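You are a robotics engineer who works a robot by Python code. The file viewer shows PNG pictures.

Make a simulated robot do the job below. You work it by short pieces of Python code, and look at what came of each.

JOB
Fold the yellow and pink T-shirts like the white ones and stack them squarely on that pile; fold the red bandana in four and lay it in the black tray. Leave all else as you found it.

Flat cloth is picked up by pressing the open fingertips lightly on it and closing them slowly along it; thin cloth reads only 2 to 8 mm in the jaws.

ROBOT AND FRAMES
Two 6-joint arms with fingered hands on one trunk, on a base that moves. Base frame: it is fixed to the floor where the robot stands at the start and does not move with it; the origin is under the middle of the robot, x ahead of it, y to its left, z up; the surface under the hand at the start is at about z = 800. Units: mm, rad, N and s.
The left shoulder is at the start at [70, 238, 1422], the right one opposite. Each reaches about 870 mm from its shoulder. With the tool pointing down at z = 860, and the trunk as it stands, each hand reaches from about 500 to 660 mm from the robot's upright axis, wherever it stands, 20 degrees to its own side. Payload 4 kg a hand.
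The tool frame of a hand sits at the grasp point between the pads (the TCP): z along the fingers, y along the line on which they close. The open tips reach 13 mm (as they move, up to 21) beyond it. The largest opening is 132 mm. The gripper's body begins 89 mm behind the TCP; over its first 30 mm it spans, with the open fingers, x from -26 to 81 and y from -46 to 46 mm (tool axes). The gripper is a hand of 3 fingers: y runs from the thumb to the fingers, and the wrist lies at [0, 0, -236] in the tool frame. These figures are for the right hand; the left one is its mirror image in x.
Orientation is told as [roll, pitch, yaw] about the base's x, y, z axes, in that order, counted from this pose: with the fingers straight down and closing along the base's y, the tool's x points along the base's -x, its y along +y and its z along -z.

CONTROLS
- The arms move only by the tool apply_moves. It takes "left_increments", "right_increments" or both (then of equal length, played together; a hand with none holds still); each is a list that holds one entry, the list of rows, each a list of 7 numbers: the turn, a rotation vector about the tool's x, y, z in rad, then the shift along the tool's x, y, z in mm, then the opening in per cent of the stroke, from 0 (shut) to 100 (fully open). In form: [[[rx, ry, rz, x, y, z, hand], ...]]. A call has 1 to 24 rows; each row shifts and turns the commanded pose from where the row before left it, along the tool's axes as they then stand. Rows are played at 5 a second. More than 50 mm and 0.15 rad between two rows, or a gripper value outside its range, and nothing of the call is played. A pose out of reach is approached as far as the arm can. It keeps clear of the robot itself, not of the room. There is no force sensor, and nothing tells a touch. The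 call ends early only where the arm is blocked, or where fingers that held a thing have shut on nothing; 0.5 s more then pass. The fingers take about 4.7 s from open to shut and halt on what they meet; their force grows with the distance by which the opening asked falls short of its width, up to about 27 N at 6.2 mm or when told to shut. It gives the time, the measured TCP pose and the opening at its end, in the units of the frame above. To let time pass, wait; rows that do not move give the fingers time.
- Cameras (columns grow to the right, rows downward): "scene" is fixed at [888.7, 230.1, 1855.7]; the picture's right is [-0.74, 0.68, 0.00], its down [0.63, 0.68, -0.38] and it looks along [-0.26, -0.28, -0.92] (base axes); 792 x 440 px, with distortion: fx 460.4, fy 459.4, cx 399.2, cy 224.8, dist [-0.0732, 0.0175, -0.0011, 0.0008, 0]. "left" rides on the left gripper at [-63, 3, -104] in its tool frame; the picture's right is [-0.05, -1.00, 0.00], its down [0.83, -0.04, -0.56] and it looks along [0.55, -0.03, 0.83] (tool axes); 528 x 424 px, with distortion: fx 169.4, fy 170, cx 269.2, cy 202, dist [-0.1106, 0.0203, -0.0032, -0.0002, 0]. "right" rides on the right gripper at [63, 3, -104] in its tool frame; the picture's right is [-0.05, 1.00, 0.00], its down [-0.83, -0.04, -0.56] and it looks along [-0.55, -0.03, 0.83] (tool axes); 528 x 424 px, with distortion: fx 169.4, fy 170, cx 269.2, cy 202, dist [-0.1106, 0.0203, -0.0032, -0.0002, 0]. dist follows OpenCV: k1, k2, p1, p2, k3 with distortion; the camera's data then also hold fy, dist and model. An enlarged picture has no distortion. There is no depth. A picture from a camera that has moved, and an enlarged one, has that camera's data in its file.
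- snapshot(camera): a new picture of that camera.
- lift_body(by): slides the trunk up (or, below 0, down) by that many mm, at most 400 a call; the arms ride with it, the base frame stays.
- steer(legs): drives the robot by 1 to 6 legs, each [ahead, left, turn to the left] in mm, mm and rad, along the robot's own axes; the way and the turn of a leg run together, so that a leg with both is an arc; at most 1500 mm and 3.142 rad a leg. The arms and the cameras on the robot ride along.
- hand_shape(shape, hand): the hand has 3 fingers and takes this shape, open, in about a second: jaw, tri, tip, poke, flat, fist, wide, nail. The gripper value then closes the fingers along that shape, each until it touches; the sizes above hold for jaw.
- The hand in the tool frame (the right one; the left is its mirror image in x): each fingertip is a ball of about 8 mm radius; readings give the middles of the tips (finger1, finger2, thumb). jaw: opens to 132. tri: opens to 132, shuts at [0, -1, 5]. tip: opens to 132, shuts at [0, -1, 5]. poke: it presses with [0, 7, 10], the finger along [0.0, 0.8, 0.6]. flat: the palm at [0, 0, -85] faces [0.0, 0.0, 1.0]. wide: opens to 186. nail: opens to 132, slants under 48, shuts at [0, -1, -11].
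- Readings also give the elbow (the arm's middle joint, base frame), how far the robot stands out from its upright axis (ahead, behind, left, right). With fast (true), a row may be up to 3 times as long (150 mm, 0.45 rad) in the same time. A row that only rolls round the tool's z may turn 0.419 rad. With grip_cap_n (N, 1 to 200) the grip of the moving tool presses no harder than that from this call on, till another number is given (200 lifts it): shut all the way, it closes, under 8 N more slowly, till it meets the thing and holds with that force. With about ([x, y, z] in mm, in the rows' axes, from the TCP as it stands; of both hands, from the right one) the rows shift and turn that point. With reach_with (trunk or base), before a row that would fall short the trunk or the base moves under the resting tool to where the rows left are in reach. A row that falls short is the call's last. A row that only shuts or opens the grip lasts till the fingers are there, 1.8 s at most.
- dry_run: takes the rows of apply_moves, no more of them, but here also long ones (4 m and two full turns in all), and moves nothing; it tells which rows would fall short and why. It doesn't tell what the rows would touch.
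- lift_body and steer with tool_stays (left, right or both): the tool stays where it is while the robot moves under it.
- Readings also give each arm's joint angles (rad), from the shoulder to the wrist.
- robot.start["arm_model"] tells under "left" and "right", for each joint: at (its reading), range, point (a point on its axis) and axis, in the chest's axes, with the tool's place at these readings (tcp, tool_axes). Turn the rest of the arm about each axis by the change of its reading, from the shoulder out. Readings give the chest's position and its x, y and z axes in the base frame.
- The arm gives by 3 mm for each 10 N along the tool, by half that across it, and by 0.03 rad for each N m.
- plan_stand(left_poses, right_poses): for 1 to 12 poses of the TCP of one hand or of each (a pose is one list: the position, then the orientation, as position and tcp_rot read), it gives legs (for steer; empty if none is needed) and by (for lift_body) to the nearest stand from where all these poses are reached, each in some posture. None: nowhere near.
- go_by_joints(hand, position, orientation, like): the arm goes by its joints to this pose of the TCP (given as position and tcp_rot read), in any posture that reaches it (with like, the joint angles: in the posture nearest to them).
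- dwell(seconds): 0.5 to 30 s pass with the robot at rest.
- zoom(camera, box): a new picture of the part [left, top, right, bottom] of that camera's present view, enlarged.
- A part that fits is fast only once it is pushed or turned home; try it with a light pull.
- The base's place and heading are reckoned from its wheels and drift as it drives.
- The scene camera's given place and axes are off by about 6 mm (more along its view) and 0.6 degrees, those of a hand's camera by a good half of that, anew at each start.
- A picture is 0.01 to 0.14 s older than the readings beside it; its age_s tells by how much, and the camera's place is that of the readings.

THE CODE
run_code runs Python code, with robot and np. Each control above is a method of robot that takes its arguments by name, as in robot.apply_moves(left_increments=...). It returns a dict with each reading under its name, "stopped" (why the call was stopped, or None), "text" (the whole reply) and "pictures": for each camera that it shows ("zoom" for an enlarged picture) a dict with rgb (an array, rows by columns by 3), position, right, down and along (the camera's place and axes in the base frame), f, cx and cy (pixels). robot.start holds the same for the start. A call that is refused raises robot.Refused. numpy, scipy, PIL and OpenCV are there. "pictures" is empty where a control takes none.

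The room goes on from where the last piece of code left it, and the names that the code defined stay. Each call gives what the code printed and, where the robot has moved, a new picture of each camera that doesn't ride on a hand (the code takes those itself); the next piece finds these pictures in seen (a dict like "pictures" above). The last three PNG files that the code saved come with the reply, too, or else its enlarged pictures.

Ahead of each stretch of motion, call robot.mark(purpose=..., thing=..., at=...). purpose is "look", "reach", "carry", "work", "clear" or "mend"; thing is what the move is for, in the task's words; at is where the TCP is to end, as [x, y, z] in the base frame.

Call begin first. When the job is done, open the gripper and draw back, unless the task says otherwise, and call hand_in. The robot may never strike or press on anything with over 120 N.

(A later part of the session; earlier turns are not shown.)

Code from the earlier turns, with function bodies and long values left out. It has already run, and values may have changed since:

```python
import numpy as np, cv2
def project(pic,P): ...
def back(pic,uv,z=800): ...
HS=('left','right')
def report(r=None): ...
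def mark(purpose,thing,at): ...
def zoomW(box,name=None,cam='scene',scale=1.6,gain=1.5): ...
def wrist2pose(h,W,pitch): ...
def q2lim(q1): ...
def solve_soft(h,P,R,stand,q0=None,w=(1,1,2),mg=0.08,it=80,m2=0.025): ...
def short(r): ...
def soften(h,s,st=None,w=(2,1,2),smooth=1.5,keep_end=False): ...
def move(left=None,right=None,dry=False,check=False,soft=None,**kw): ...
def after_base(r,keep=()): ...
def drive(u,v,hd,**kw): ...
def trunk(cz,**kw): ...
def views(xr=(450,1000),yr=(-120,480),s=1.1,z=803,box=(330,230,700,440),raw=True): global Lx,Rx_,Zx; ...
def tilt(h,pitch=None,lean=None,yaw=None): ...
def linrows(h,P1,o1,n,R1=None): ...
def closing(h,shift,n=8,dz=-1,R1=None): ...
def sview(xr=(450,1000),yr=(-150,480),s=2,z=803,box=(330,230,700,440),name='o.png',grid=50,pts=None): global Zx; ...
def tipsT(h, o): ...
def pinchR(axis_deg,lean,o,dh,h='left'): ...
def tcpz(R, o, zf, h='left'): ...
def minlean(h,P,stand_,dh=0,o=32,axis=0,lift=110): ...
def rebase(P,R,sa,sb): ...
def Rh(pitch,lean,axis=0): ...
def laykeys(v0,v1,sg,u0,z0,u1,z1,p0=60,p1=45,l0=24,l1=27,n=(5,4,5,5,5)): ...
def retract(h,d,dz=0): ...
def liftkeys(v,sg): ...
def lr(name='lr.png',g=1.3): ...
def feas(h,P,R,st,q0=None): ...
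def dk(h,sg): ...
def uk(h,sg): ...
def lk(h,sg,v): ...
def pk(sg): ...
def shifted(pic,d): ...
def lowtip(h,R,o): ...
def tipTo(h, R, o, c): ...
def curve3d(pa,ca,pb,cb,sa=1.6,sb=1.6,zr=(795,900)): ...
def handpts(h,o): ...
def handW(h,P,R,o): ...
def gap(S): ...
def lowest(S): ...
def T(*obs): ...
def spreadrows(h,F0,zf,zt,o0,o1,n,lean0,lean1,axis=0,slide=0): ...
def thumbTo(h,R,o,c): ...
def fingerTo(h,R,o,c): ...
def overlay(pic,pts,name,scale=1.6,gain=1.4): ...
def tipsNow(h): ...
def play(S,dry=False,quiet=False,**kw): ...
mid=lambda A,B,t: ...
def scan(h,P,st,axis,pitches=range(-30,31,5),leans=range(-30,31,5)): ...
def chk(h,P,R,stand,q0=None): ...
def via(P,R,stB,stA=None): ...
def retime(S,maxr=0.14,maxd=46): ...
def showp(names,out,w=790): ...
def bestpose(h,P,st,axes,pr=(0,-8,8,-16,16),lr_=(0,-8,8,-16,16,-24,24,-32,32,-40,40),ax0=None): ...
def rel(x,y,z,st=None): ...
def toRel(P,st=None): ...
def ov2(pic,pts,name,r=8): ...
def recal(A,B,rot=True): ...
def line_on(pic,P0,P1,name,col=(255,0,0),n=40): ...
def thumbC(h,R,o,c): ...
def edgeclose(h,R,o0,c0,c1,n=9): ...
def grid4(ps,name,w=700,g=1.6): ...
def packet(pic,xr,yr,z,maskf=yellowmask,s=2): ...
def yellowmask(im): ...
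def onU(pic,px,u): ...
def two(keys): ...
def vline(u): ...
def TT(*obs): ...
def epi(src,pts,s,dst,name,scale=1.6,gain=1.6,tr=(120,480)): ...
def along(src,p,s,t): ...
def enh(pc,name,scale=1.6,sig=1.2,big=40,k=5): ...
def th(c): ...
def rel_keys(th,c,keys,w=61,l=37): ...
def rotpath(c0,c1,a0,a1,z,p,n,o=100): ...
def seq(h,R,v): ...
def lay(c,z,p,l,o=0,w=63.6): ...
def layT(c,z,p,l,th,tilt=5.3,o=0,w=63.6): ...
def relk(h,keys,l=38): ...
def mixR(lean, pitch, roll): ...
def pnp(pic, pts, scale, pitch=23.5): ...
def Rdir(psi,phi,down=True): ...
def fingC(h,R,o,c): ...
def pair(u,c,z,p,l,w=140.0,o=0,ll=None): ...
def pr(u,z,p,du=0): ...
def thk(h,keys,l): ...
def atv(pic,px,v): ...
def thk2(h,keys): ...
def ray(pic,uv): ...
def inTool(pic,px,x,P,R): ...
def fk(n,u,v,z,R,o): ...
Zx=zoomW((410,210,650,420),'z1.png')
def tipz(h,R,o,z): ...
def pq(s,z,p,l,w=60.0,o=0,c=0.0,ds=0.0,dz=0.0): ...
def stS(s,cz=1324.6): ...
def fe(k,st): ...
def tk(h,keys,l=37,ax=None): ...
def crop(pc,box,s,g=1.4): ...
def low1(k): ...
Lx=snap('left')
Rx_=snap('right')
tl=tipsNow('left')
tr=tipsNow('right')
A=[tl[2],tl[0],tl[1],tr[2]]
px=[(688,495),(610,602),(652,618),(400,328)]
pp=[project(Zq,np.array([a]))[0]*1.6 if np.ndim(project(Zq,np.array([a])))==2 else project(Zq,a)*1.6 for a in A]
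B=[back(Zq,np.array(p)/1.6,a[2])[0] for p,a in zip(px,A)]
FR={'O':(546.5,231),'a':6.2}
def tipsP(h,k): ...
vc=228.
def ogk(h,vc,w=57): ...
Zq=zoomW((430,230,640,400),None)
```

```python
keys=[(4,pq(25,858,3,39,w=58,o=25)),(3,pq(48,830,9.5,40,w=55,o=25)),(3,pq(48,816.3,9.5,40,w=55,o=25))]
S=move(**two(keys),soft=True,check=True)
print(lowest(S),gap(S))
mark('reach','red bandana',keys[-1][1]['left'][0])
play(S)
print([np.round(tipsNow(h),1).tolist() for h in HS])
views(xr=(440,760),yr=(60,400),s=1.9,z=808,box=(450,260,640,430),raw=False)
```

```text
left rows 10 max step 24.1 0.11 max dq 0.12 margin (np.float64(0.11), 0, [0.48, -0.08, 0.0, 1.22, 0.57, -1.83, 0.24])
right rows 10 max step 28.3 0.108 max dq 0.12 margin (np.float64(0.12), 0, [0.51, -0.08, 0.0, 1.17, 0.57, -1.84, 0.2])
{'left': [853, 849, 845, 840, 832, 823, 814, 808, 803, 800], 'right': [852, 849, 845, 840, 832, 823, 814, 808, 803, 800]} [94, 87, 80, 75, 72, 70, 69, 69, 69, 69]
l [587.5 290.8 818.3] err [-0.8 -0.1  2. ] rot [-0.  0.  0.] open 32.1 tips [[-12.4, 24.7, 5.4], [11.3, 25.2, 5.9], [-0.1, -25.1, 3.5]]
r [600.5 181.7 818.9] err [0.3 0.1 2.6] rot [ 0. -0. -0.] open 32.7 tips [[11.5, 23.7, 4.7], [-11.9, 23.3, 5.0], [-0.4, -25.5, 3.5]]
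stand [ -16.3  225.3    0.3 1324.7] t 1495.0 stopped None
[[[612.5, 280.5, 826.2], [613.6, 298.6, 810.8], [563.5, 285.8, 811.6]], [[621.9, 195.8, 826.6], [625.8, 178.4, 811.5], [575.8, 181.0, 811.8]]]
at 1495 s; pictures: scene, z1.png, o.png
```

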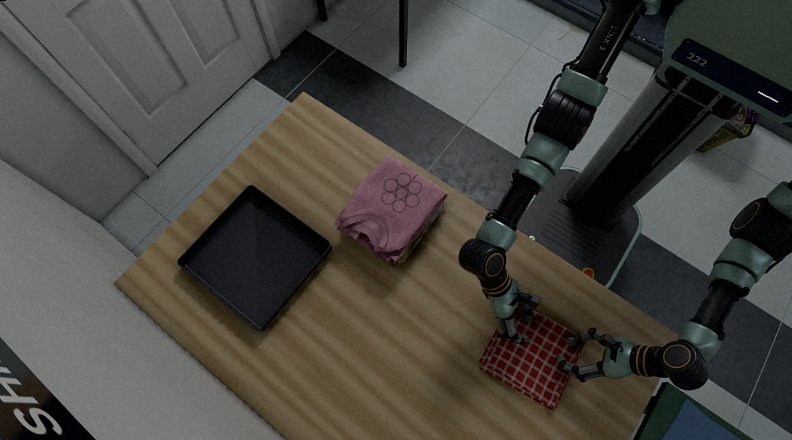

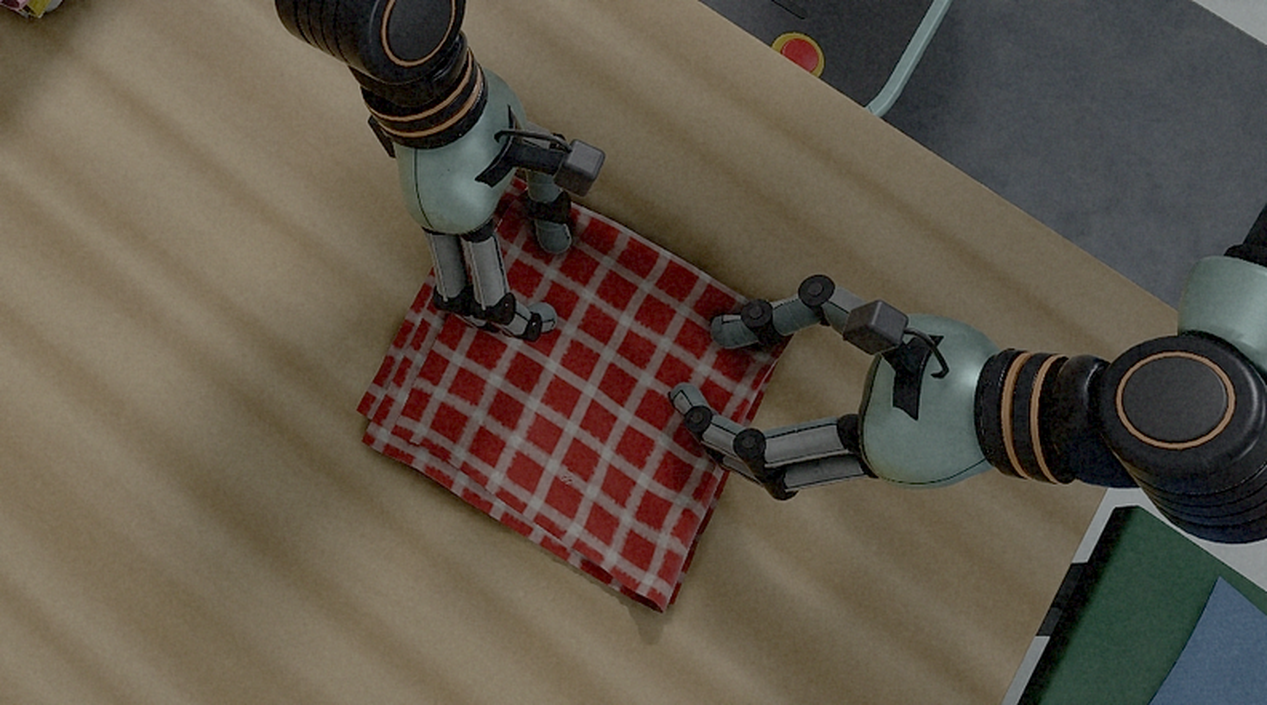

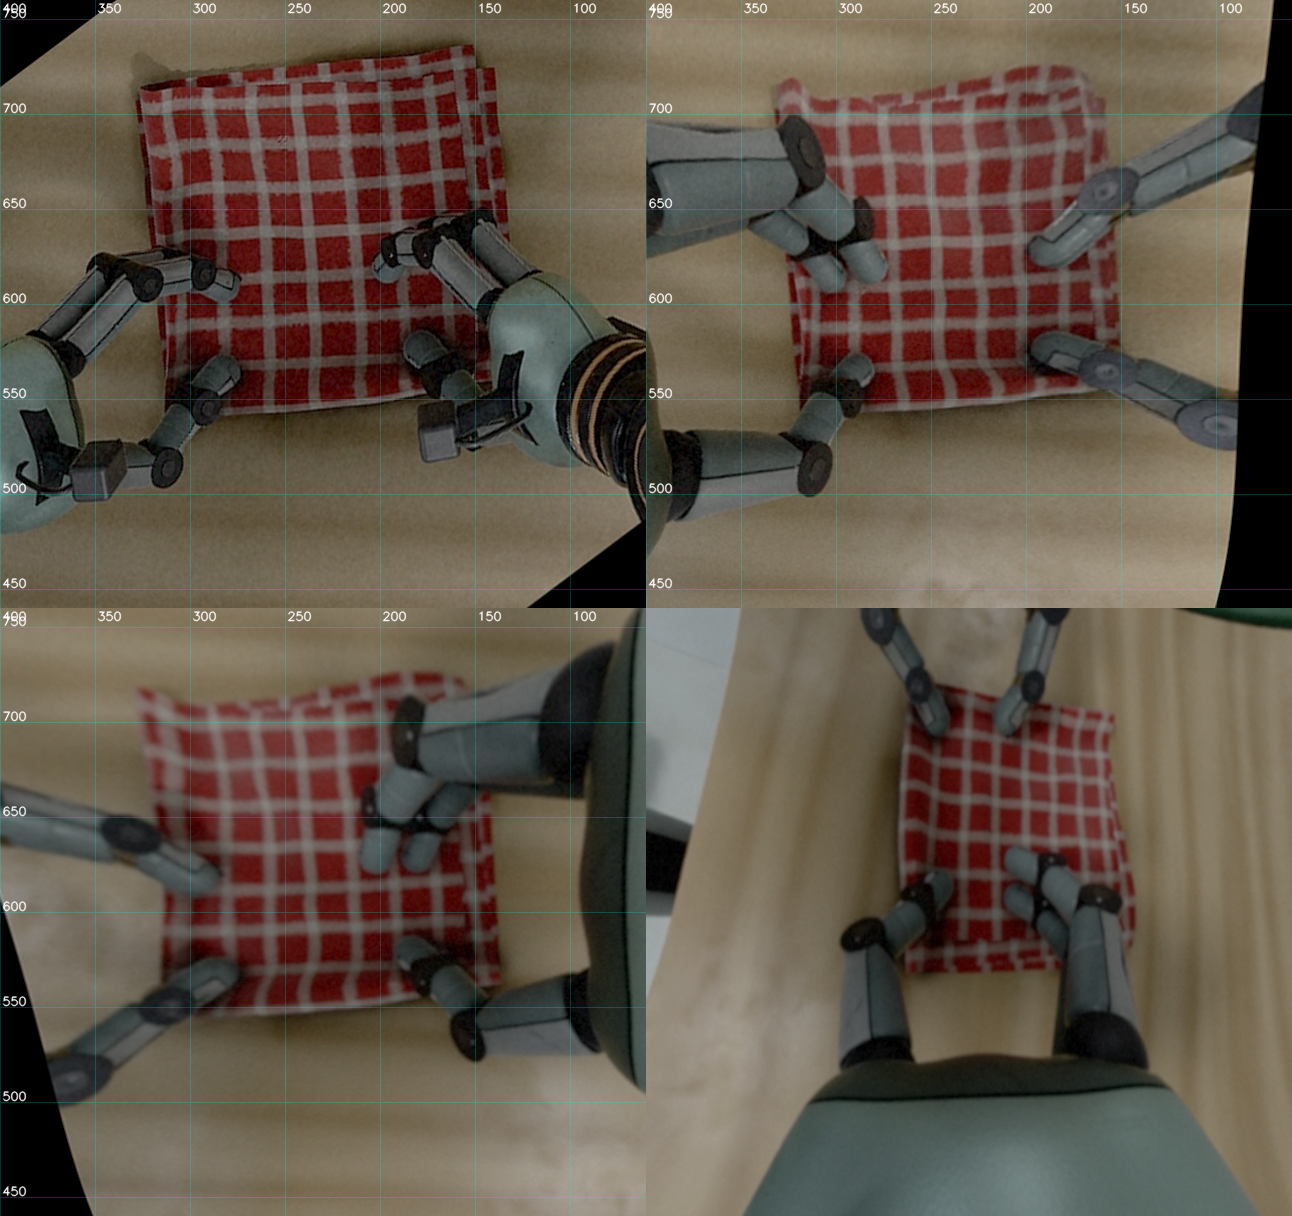

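```python
O0=np.array([546.5,231.]); O1=np.array([366.,226.])
def dragk(t,z=816.5):
    global FR
    FR={'O':tuple(O0+(O1-O0)*t),'a':6.2*(1-t)}
    return pq(48,z,9.5,40,w=55,o=25)
keys=[(5,dragk(0.25))]
S=move(**two(keys),soft=True,check=True)
mark('carry','red bandana',dragk(1)['left'][0])
play(S)
print([np.round(tipsNow(h),1).tolist() for h in HS])
views(xr=(420,740),yr=(60,400),s=1.9,z=808,box=(450,250,640,420),raw=False)
```

```text
left rows 5 max step 11.4 0.007 max dq 0.06 margin (np.float64(0.1), 3, [0.36, -0.06, 0.0, 1.17, 0.64, -1.35, -0.05])
right rows 5 max step 12.2 0.007 max dq 0.12 margin (np.float64(0.12), 4, [0.47, -0.07, 0.0, 1.01, 0.66, -1.4, -0.2])
l [544.7 289.  818.6] err [-0.   0.5  2.1] rot [-0. -0.  0.] open 31.3 tips [[-12.4, 24.7, 5.4], [11.3, 25.2, 5.9], [-0.1, -25.1, 3.5]]
r [554.6 179.2 819.3] err [0.9 0.4 2.8] rot [-0. -0.  0.] open 32.1 tips [[11.5, 23.7, 4.7], [-11.9, 23.3, 5.0], [0.8, -26.4, 4.5]]
stand [ -16.2  225.3    0.3 1324.6] t 1496.4 stopped None
[[[569.4, 278.1, 826.5], [571.0, 296.1, 811.1], [520.7, 284.6, 811.9]], [[576.3, 192.9, 826.9], [579.8, 175.4, 811.9], [528.8, 180.6, 812.0]]]
at 1496 s; pictures: scene, z1.png, o.png
```

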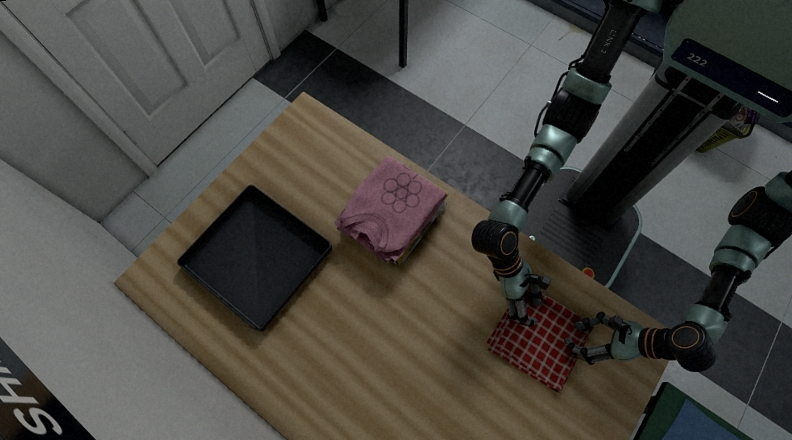

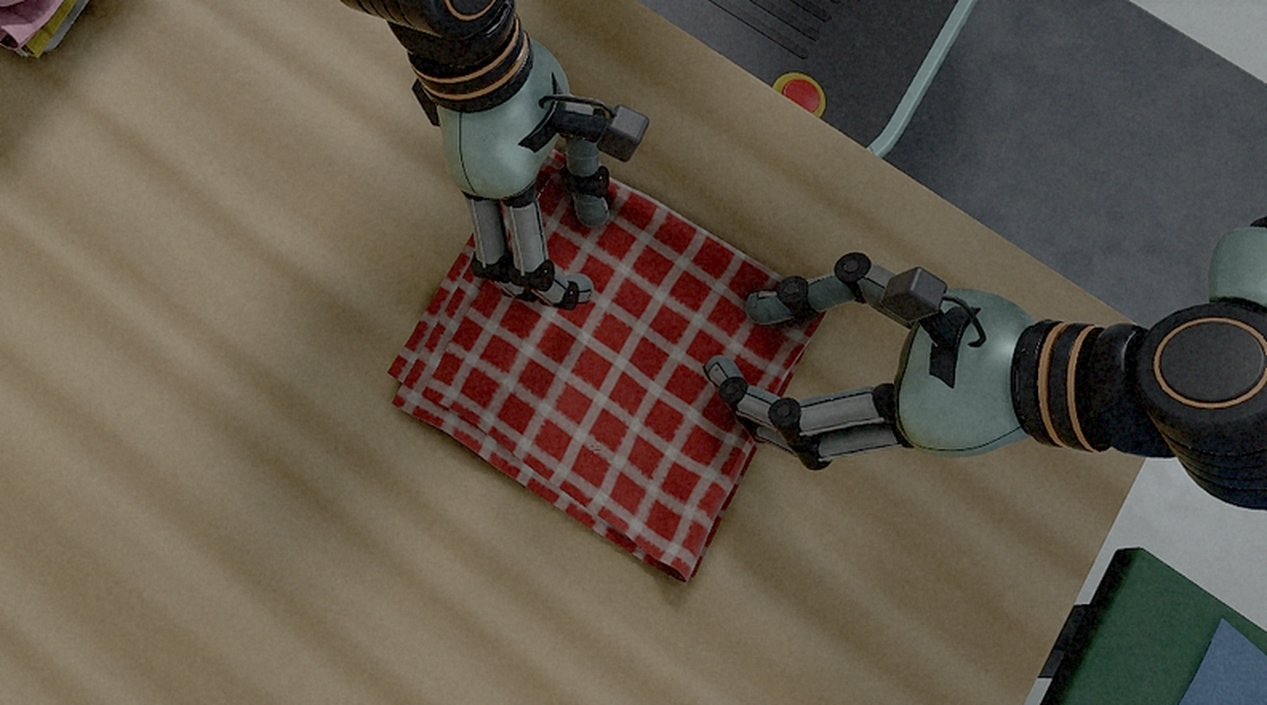

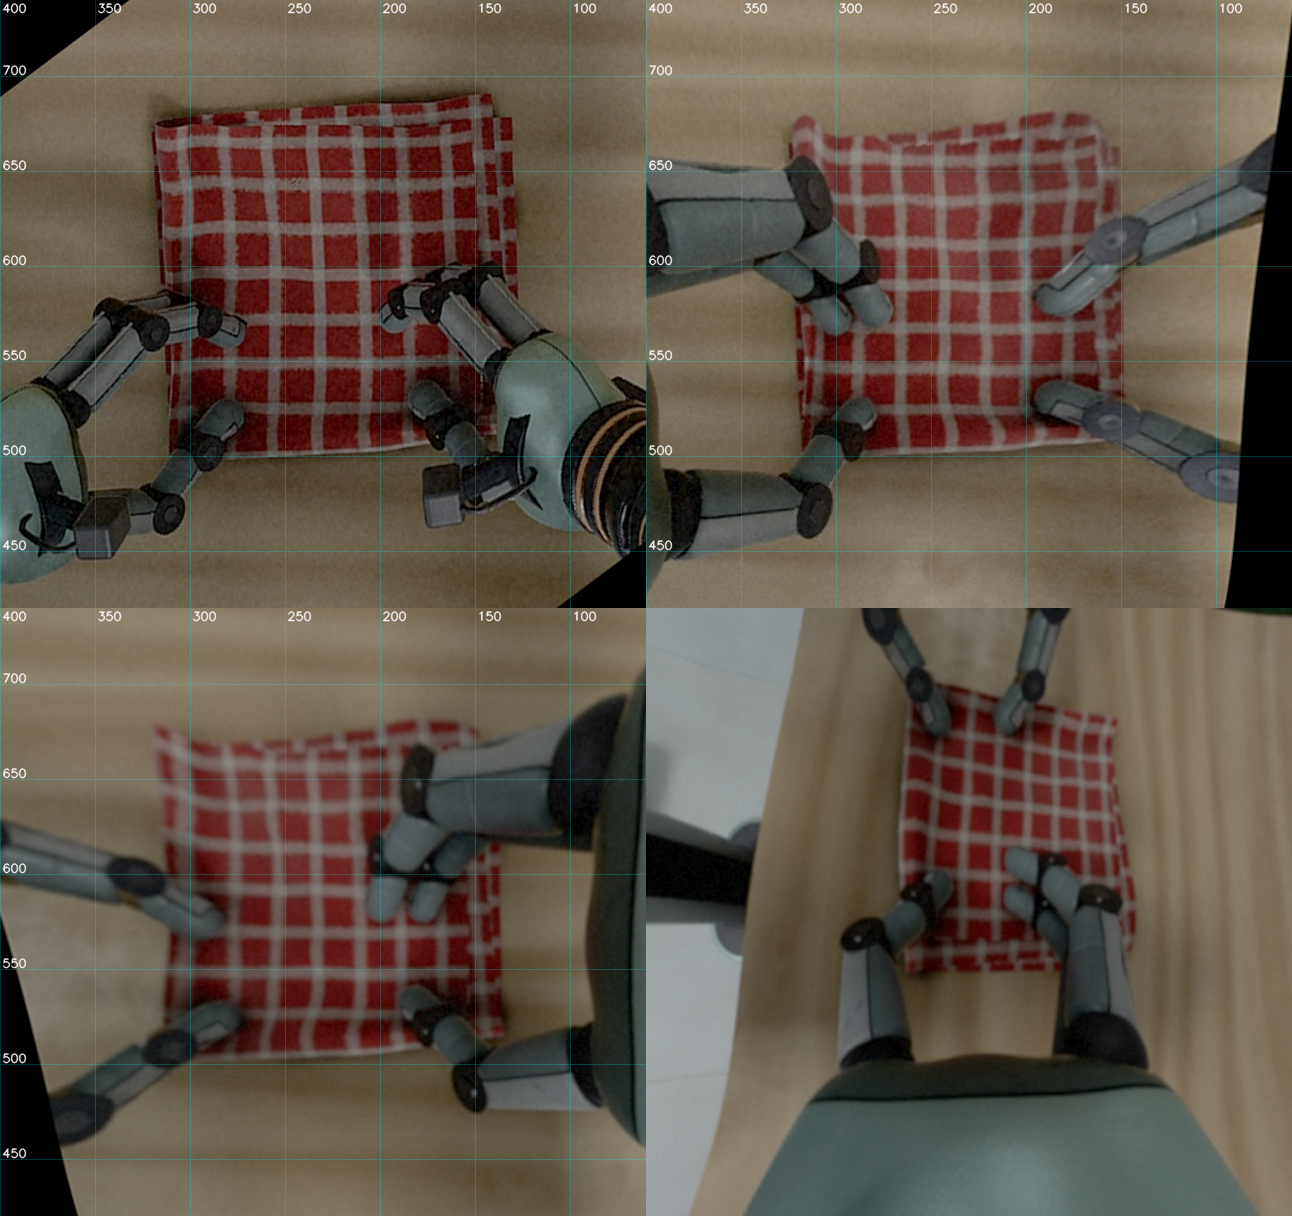

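```python
O1=np.array([367.,226.])
keys=[(3,dragk(0.45)),(3,dragk(0.70)),(3,dragk(0.9)),(2,dragk(1.0,817))]
S=move(**two(keys),soft=True,check=True)
play(S)
print([np.round(tipsNow(h),1).tolist() for h in HS])
views(xr=(300,620),yr=(60,400),s=1.9,z=808,box=(480,210,670,380),raw=False)
```

```text
left rows 11 max step 15.2 0.009 max dq 0.06 margin (np.float64(0.06), 9, [-0.02, -0.1, 0.0, 1.65, 0.6, -1.5, -0.07])
right rows 11 max step 16.2 0.009 max dq 0.09 margin (np.float64(0.06), 10, [-0.05, -0.1, 0.0, 1.68, 0.61, -1.5, -0.07])
l [415.1 280.9 817.1] err [ 0.1 -0.1  0.1] rot [-0.  0.  0.] open 33.5 tips [[-12.4, 24.7, 5.4], [11.8, 23.5, 4.8], [0.0, -26.1, 3.8]]
r [414.3 170.9 817.7] err [-0.7 -0.1  0.7] rot [ 0. -0. -0.] open 33.2 tips [[11.5, 23.7, 4.7], [-12.6, 24.6, 5.9], [0.8, -26.4, 4.5]]
stand [ -16.3  225.3    0.3 1324.6] t 1499.8 stopped None
[[[438.9, 268.0, 825.0], [440.1, 286.9, 809.9], [389.9, 278.3, 809.9]], [[437.1, 182.6, 825.4], [440.7, 164.9, 809.4], [388.8, 174.5, 810.4]]]
at 1500 s; pictures: scene, z1.png, o.png
```

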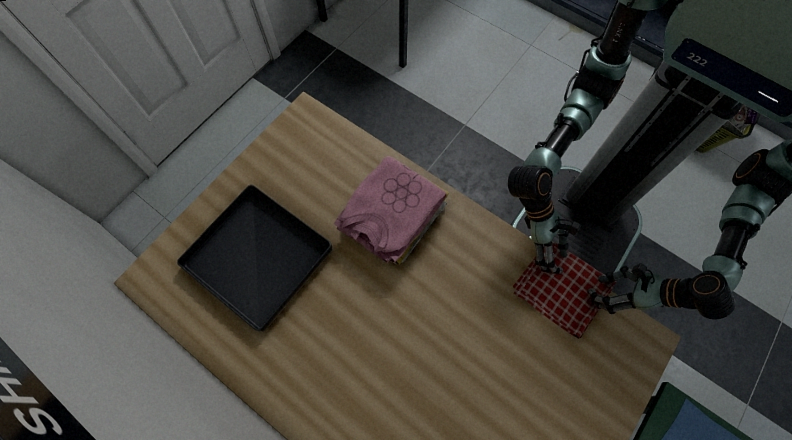

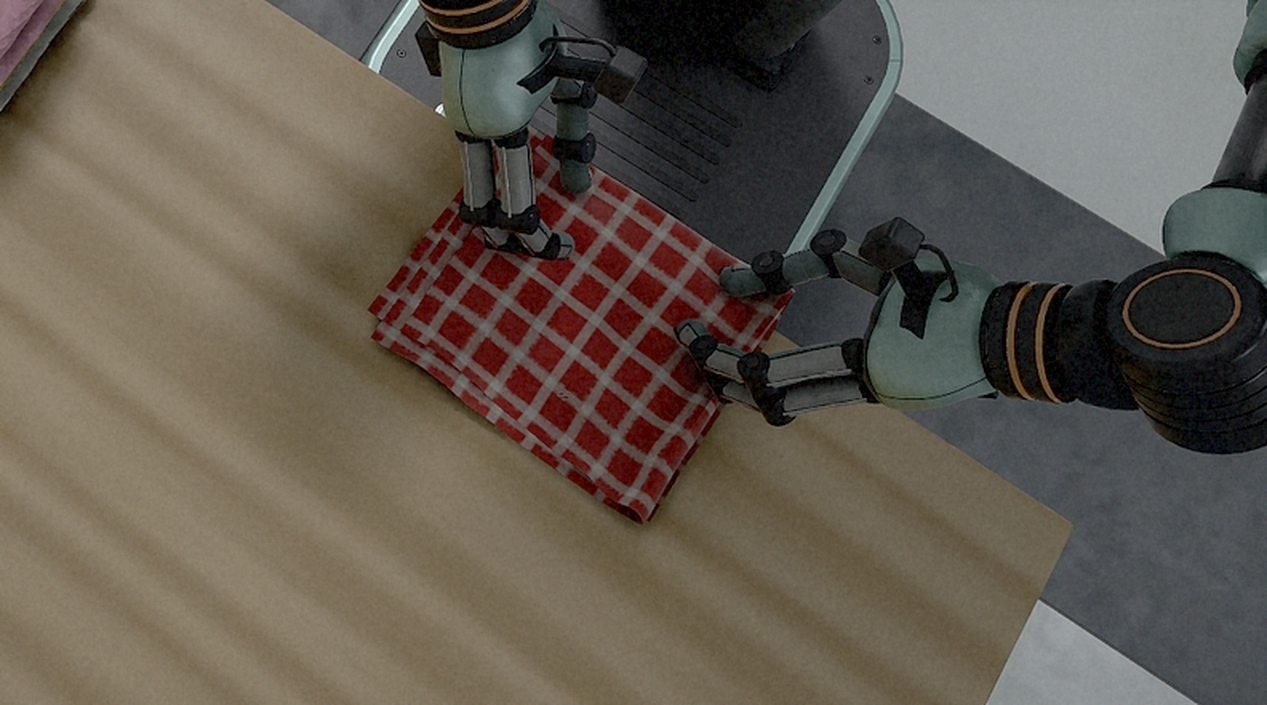

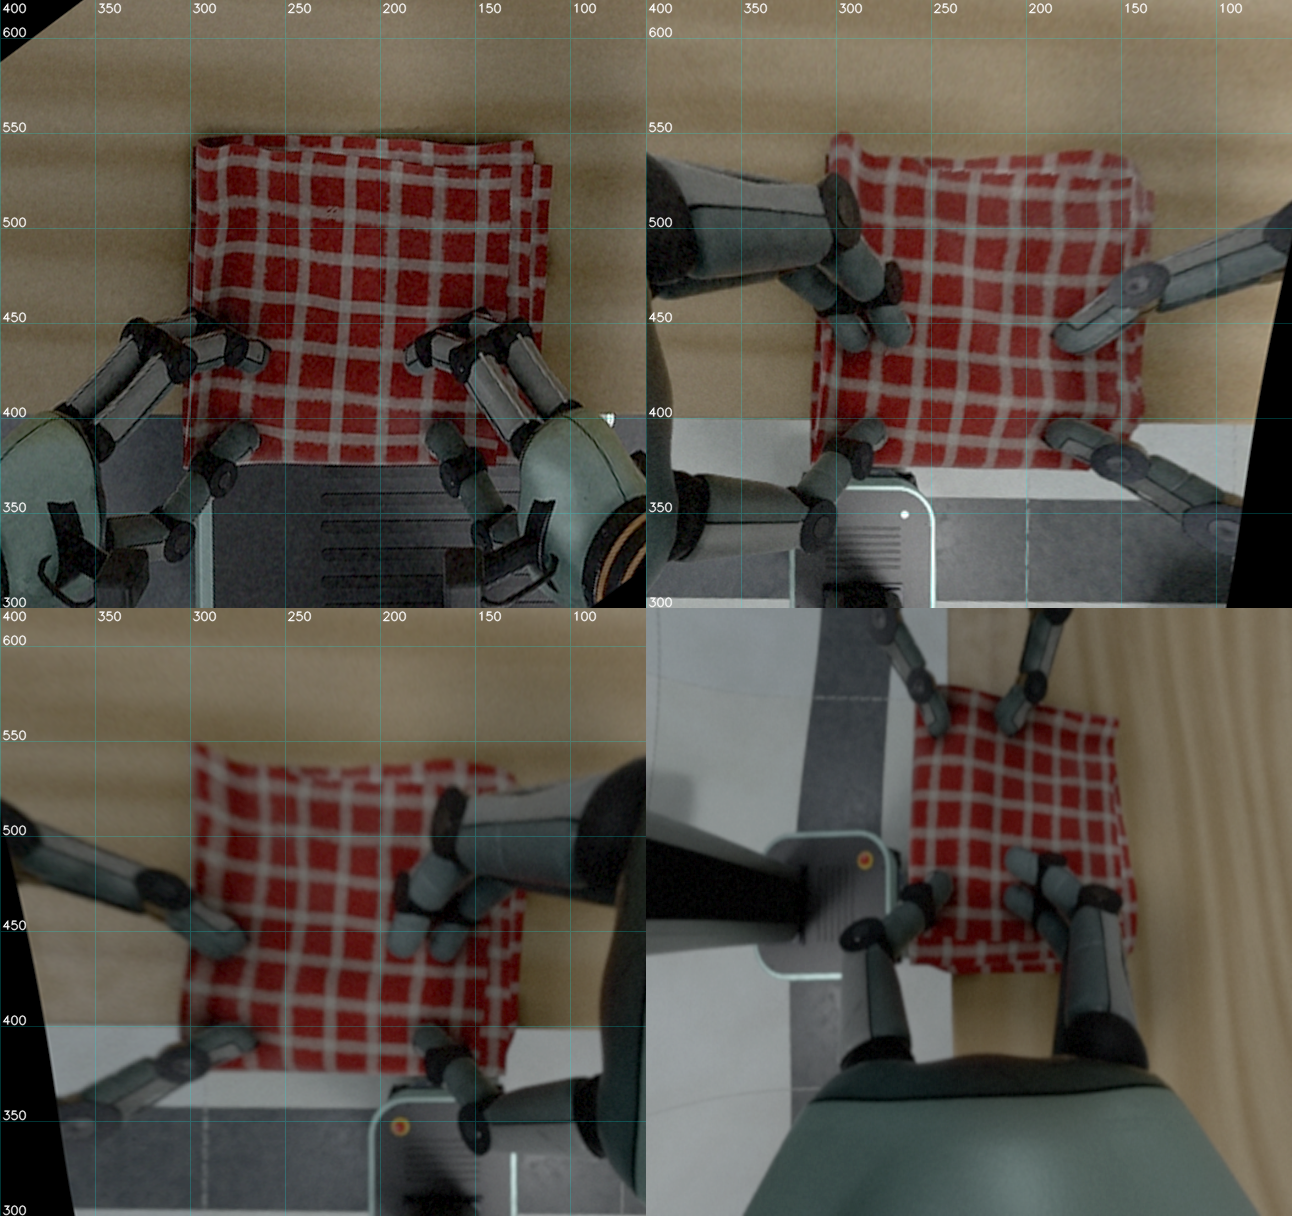

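```python
FR={'O':(361.,226.),'a':0.0}
vc,wg=219.,56.
k0=pq(48,816.3,9.5,40,w=55,o=25)
K={}
for h,s in (('left',1),('right',-1)):
    v=vc+s*wg
    K[h]=[(2,)+k0[h]]+thk2(h,[(3,381,226+s*52,828,14,35,40),(3,352,v,824,38,43,38),(3,341,v,796,59,48,37),(2,348,v,777,68,48,37)])
S=move(**K,soft=True,check=True)
print(lowest(S),gap(S))
for h in ['left']:
    for P,R,o in S[h]: print(np.round(P+tipsT(h,o*1.32)@R.T).astype(int).tolist())
r=play(S,dry=True)
```

```text
left rows 13 max step 13.5 0.164 max dq 0.25 margin (np.float64(0.02), 7, [-0.42, -0.14, 0.0, 1.96, 0.74, -1.11, -0.54])
right rows 13 max step 14.4 0.164 max dq 0.27 margin (np.float64(0.03), 8, [-0.52, -0.13, 0.0, 1.99, 0.8, -0.94, -0.69])
{'left': [801, 800, 805, 813, 819, 820, 819, 816, 809, 799, 786, 771, 760], 'right': [801, 800, 805, 813, 819, 820, 818, 815, 809, 798, 787, 772, 761]} [69, 69, 69, 68, 68, 70, 74, 76, 76, 75, 75, 75, 75]
[[438, 287, 809], [436, 269, 824], [388, 279, 810]]
[[435, 287, 809], [433, 269, 824], [385, 279, 809]]
[[435, 287, 814], [432, 268, 829], [383, 279, 814]]
[[434, 287, 824], [431, 268, 839], [382, 278, 822]]
[[434, 286, 832], [430, 268, 847], [381, 278, 828]]
[[428, 285, 839], [423, 267, 854], [373, 277, 829]]
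[[416, 284, 847], [408, 266, 861], [361, 276, 827]]
[[405, 283, 854], [395, 265, 866], [352, 275, 824]]
[[395, 283, 855], [384, 265, 866], [346, 275, 817]]
[[387, 283, 852], [374, 265, 861], [341, 275, 807]]
[[382, 283, 847], [369, 265, 855], [341, 275, 796]]
[[381, 283, 840], [367, 265, 846], [345, 275, 785]]
[[380, 283, 834], [366, 265, 840], [348, 275, 777]]
DRY: ['every row is in reach']
at 1500 s; pictures: scene
```

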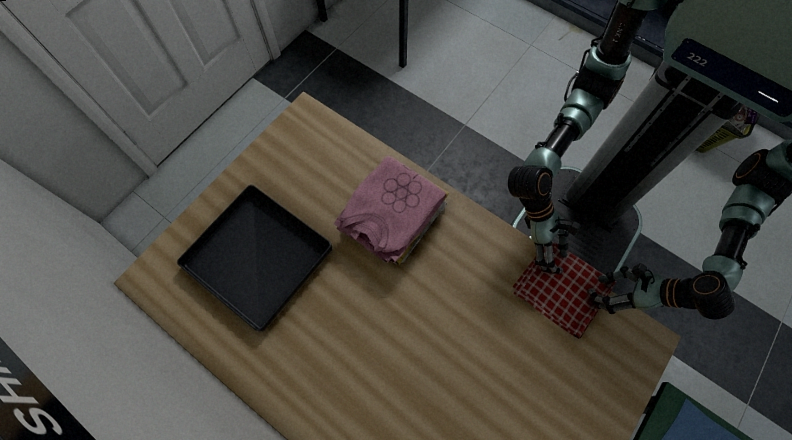

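```python
mark('reach','red bandana',S['left'][-1][0])
play(S)
print([np.round(tipsNow(h),1).tolist() for h in HS])
views(xr=(300,620),yr=(60,400),s=1.9,z=806,box=(480,210,670,380),raw=True)
```

```text
l [357.4 276.9 808.8] err [-0.2 -0.3  0.4] rot [-0. -0. -0.] open 47.8 tips [[-11.7, 32.2, 5.2], [11.5, 32.0, 4.6], [-0.7, -32.9, 4.4]]
r [357.2 161.2 808.8] err [-0.4  0.4  0.4] rot [-0.  0.  0.] open 47.5 tips [[11.3, 31.6, 6.2], [-12.2, 32.6, 5.0], [-0.4, -33.3, 4.1]]
stand [ -16.2  225.3    0.3 1324.6] t 1503.7 stopped None
[[[366.4, 264.5, 839.9], [379.3, 283.0, 834.5], [347.9, 273.5, 777.2]], [[367.3, 174.0, 838.8], [379.9, 154.6, 834.8], [347.9, 163.3, 776.6]]]
at 1504 s; pictures: scene, l.png, z1.png, o.png
```

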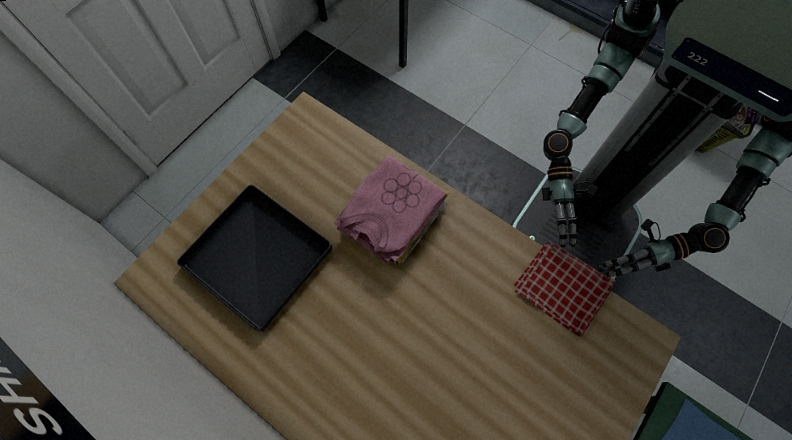

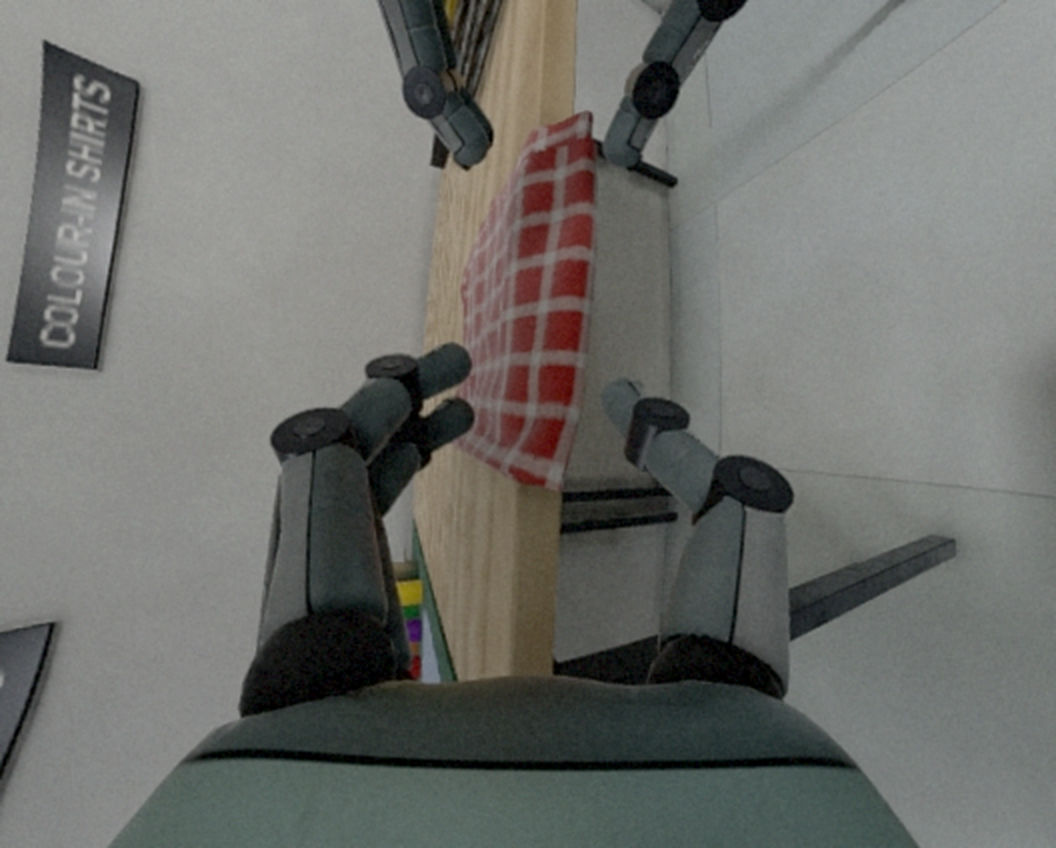

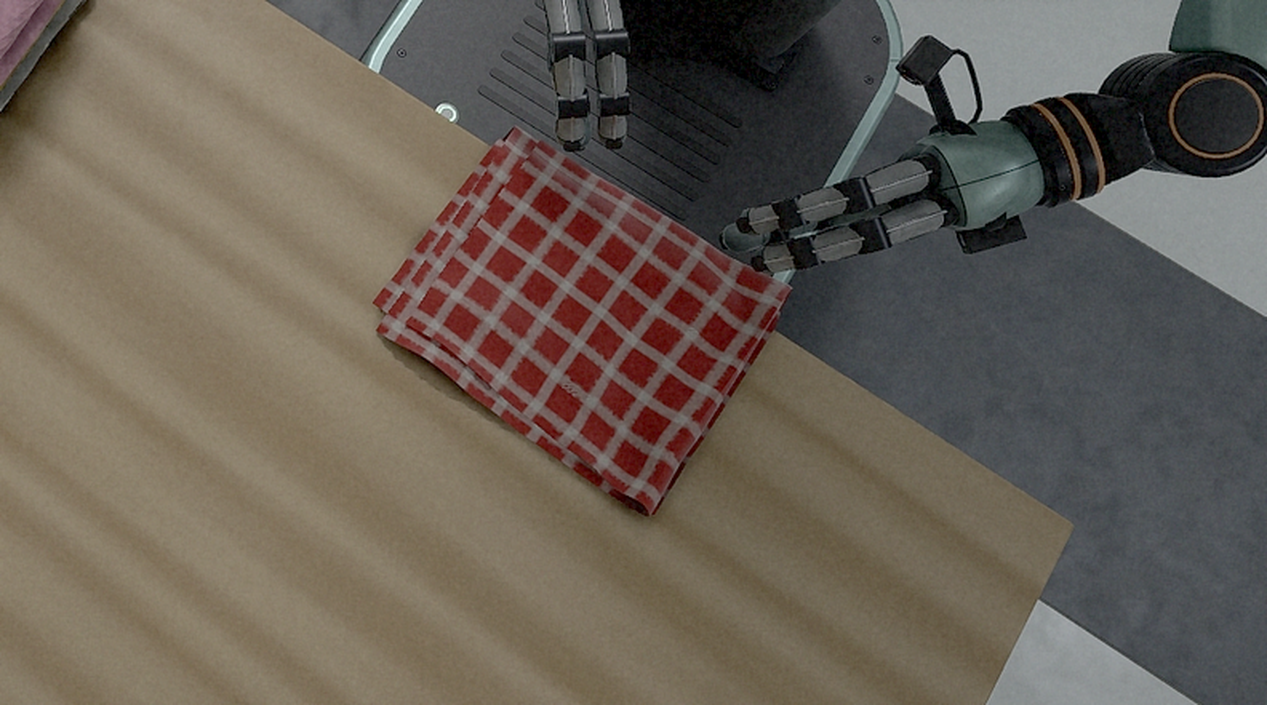

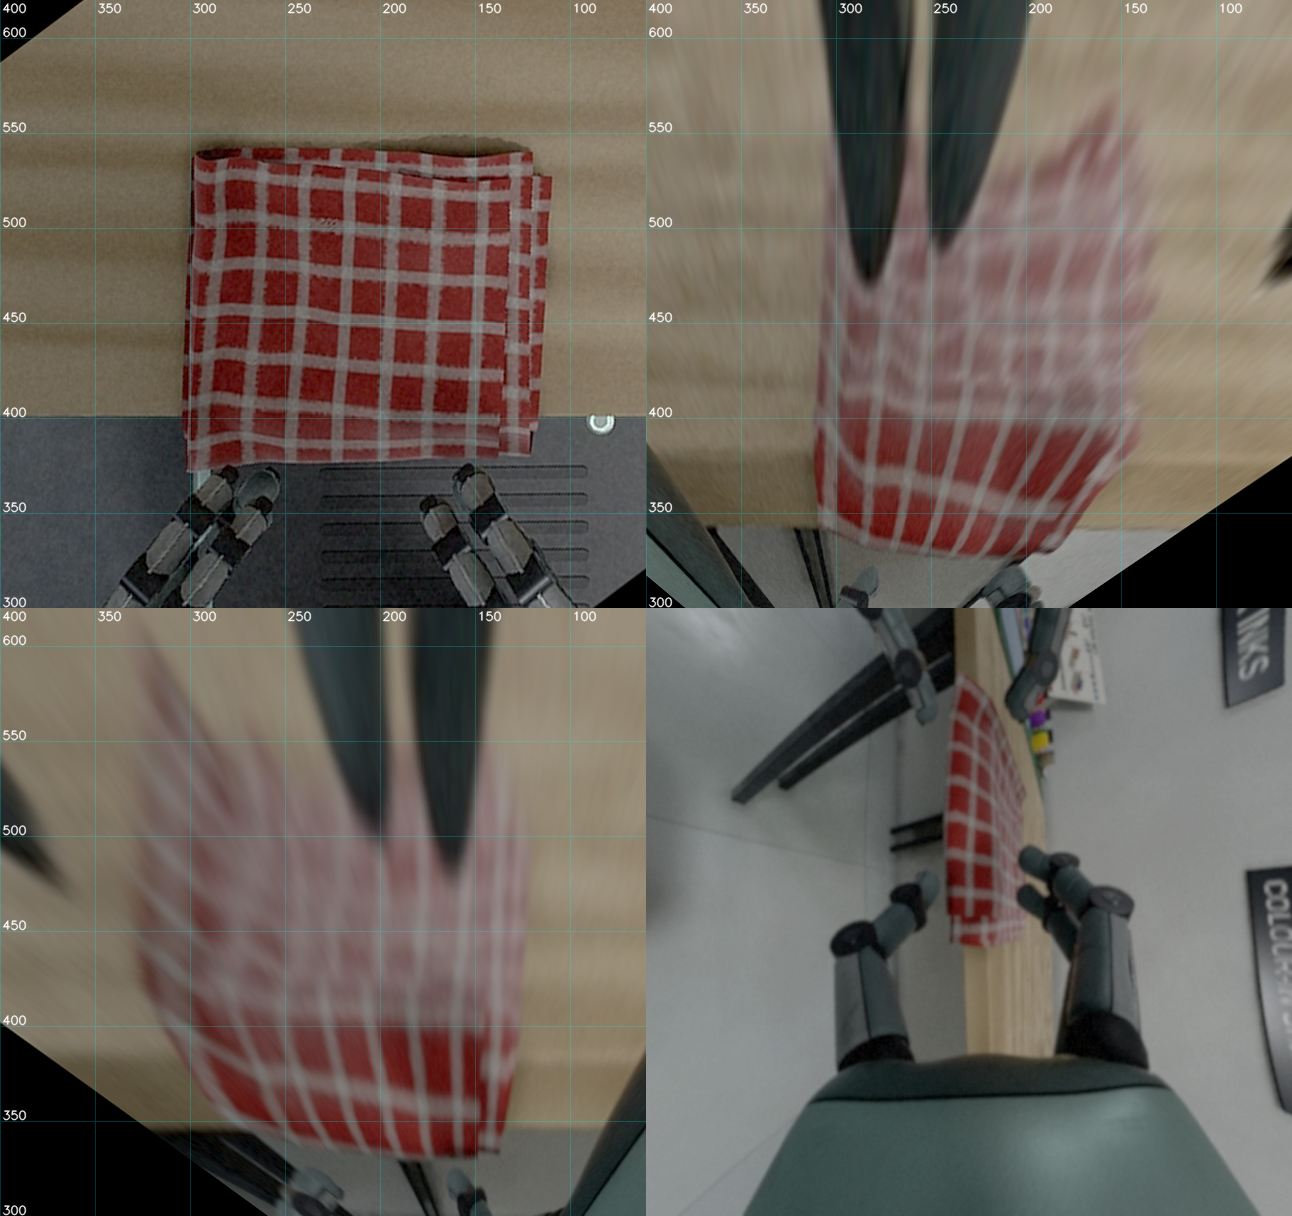

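```python
print(Lx['position'],Rx_['position'])
cs=Zx['position']
def inter(c1,p1,c2,p2):
    # 2D (u,z) lines from cams through ortho points at z=806
    a=np.array([c1[0],c1[2]]);b=np.array([p1,806.]);c=np.array([c2[0],c2[2]]);d=np.array([p2,806.])
    t=np.linalg.solve(np.c_[b-a,c-d],c-a); return np.round(a+t[0]*(b-a),1)
print('left part',inter(cs,373.5,Lx['position'],335),inter(cs,373.5,Rx_['position'],344))
print('right part',inter(cs,379,Lx['position'],329),inter(cs,379,Rx_['position'],331))
print('table low edge seen', [np.round(c[0]+(400-c[0])*(806-c[2])/(775-c[2]),1) for c in (Lx['position'],Rx_['position'])])
```

```text
[247.43 291.62 856.1 ] [246.27 149.1  858.2 ]
left part [364.7 789. ] [367.1 793.7]
right part [367.  782.6] [367.5 783.5]
table low edge seen [np.float64(341.7), np.float64(342.7)]
at 1504 s; pictures: none, as the robot has not moved
```

```python
K={}
for h,s in (('left',1),('right',-1)):
    v=vc+s*wg
    K[h]=tk(h,[(2,358,v,768,68,51),(3,383,v,768,68,51),(3,388,v,788,68,40),(3,388.5,v,803,68,27)],ax=0)
S=move(**K,soft=True,check=True)
for h in ['left']:
    for P,R,o in S[h]: print(np.round(P+tipsT(h,o*1.32)@R.T).astype(int).tolist())
mark('reach','red bandana',S['left'][-1][0])
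play(S)
print([np.round(tipsNow(h),1).tolist() for h in HS])
views(xr=(300,620),yr=(60,400),s=1.9,z=806,box=(480,210,670,380),raw=True)
```

```text
left rows 11 max step 10.2 0.009 max dq 0.03 margin (np.float64(0.03), 0, [-0.53, -0.13, 0.0, 1.66, 1.52, -0.68, -1.66])
right rows 11 max step 10.2 0.0 max dq 0.03 margin (np.float64(0.06), 0, [-0.55, -0.1, 0.0, 1.67, 1.55, -0.65, -1.67])
[[385, 283, 830], [371, 265, 836], [352, 275, 772]]
[[391, 284, 828], [378, 265, 833], [358, 275, 768]]
[[400, 284, 828], [387, 265, 833], [367, 275, 768]]
[[410, 284, 828], [397, 265, 833], [377, 275, 768]]
[[416, 284, 828], [403, 265, 833], [383, 275, 768]]
[[417, 284, 829], [404, 265, 835], [385, 275, 773]]
[[418, 283, 834], [404, 265, 839], [387, 275, 781]]
[[417, 283, 838], [403, 265, 843], [388, 275, 788]]
[[416, 283, 839], [402, 265, 845], [388, 275, 794]]
[[414, 283, 841], [400, 265, 846], [388, 275, 799]]
[[413, 283, 840], [399, 265, 846], [388, 275, 803]]
l [395.2 277.2 826. ] err [1.  0.1 1.3] rot [ 0.  0. -0.] open 24.3 tips [[-11.6, 21.4, 4.6], [12.2, 21.3, 5.6], [-0.5, -19.1, 2.8]]
r [393.9 160.9 825.1] err [-0.2  0.1  0.4] rot [-0.  0.  0.] open 16.5 tips [[11.8, 13.9, 5.0], [-12.1, 14.1, 5.3], [-0.5, -14.9, 2.9]]
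stand [ -16.1  225.3    0.3 1324.7] t 1506.5 stopped None
[[[399.8, 265.3, 847.2], [414.3, 283.2, 841.3], [389.8, 275.1, 807.6]], [[396.3, 173.4, 839.1], [409.9, 154.5, 833.9], [390.8, 162.3, 810.3]]]
at 1507 s; pictures: scene, l.png, z1.png, o.png
```

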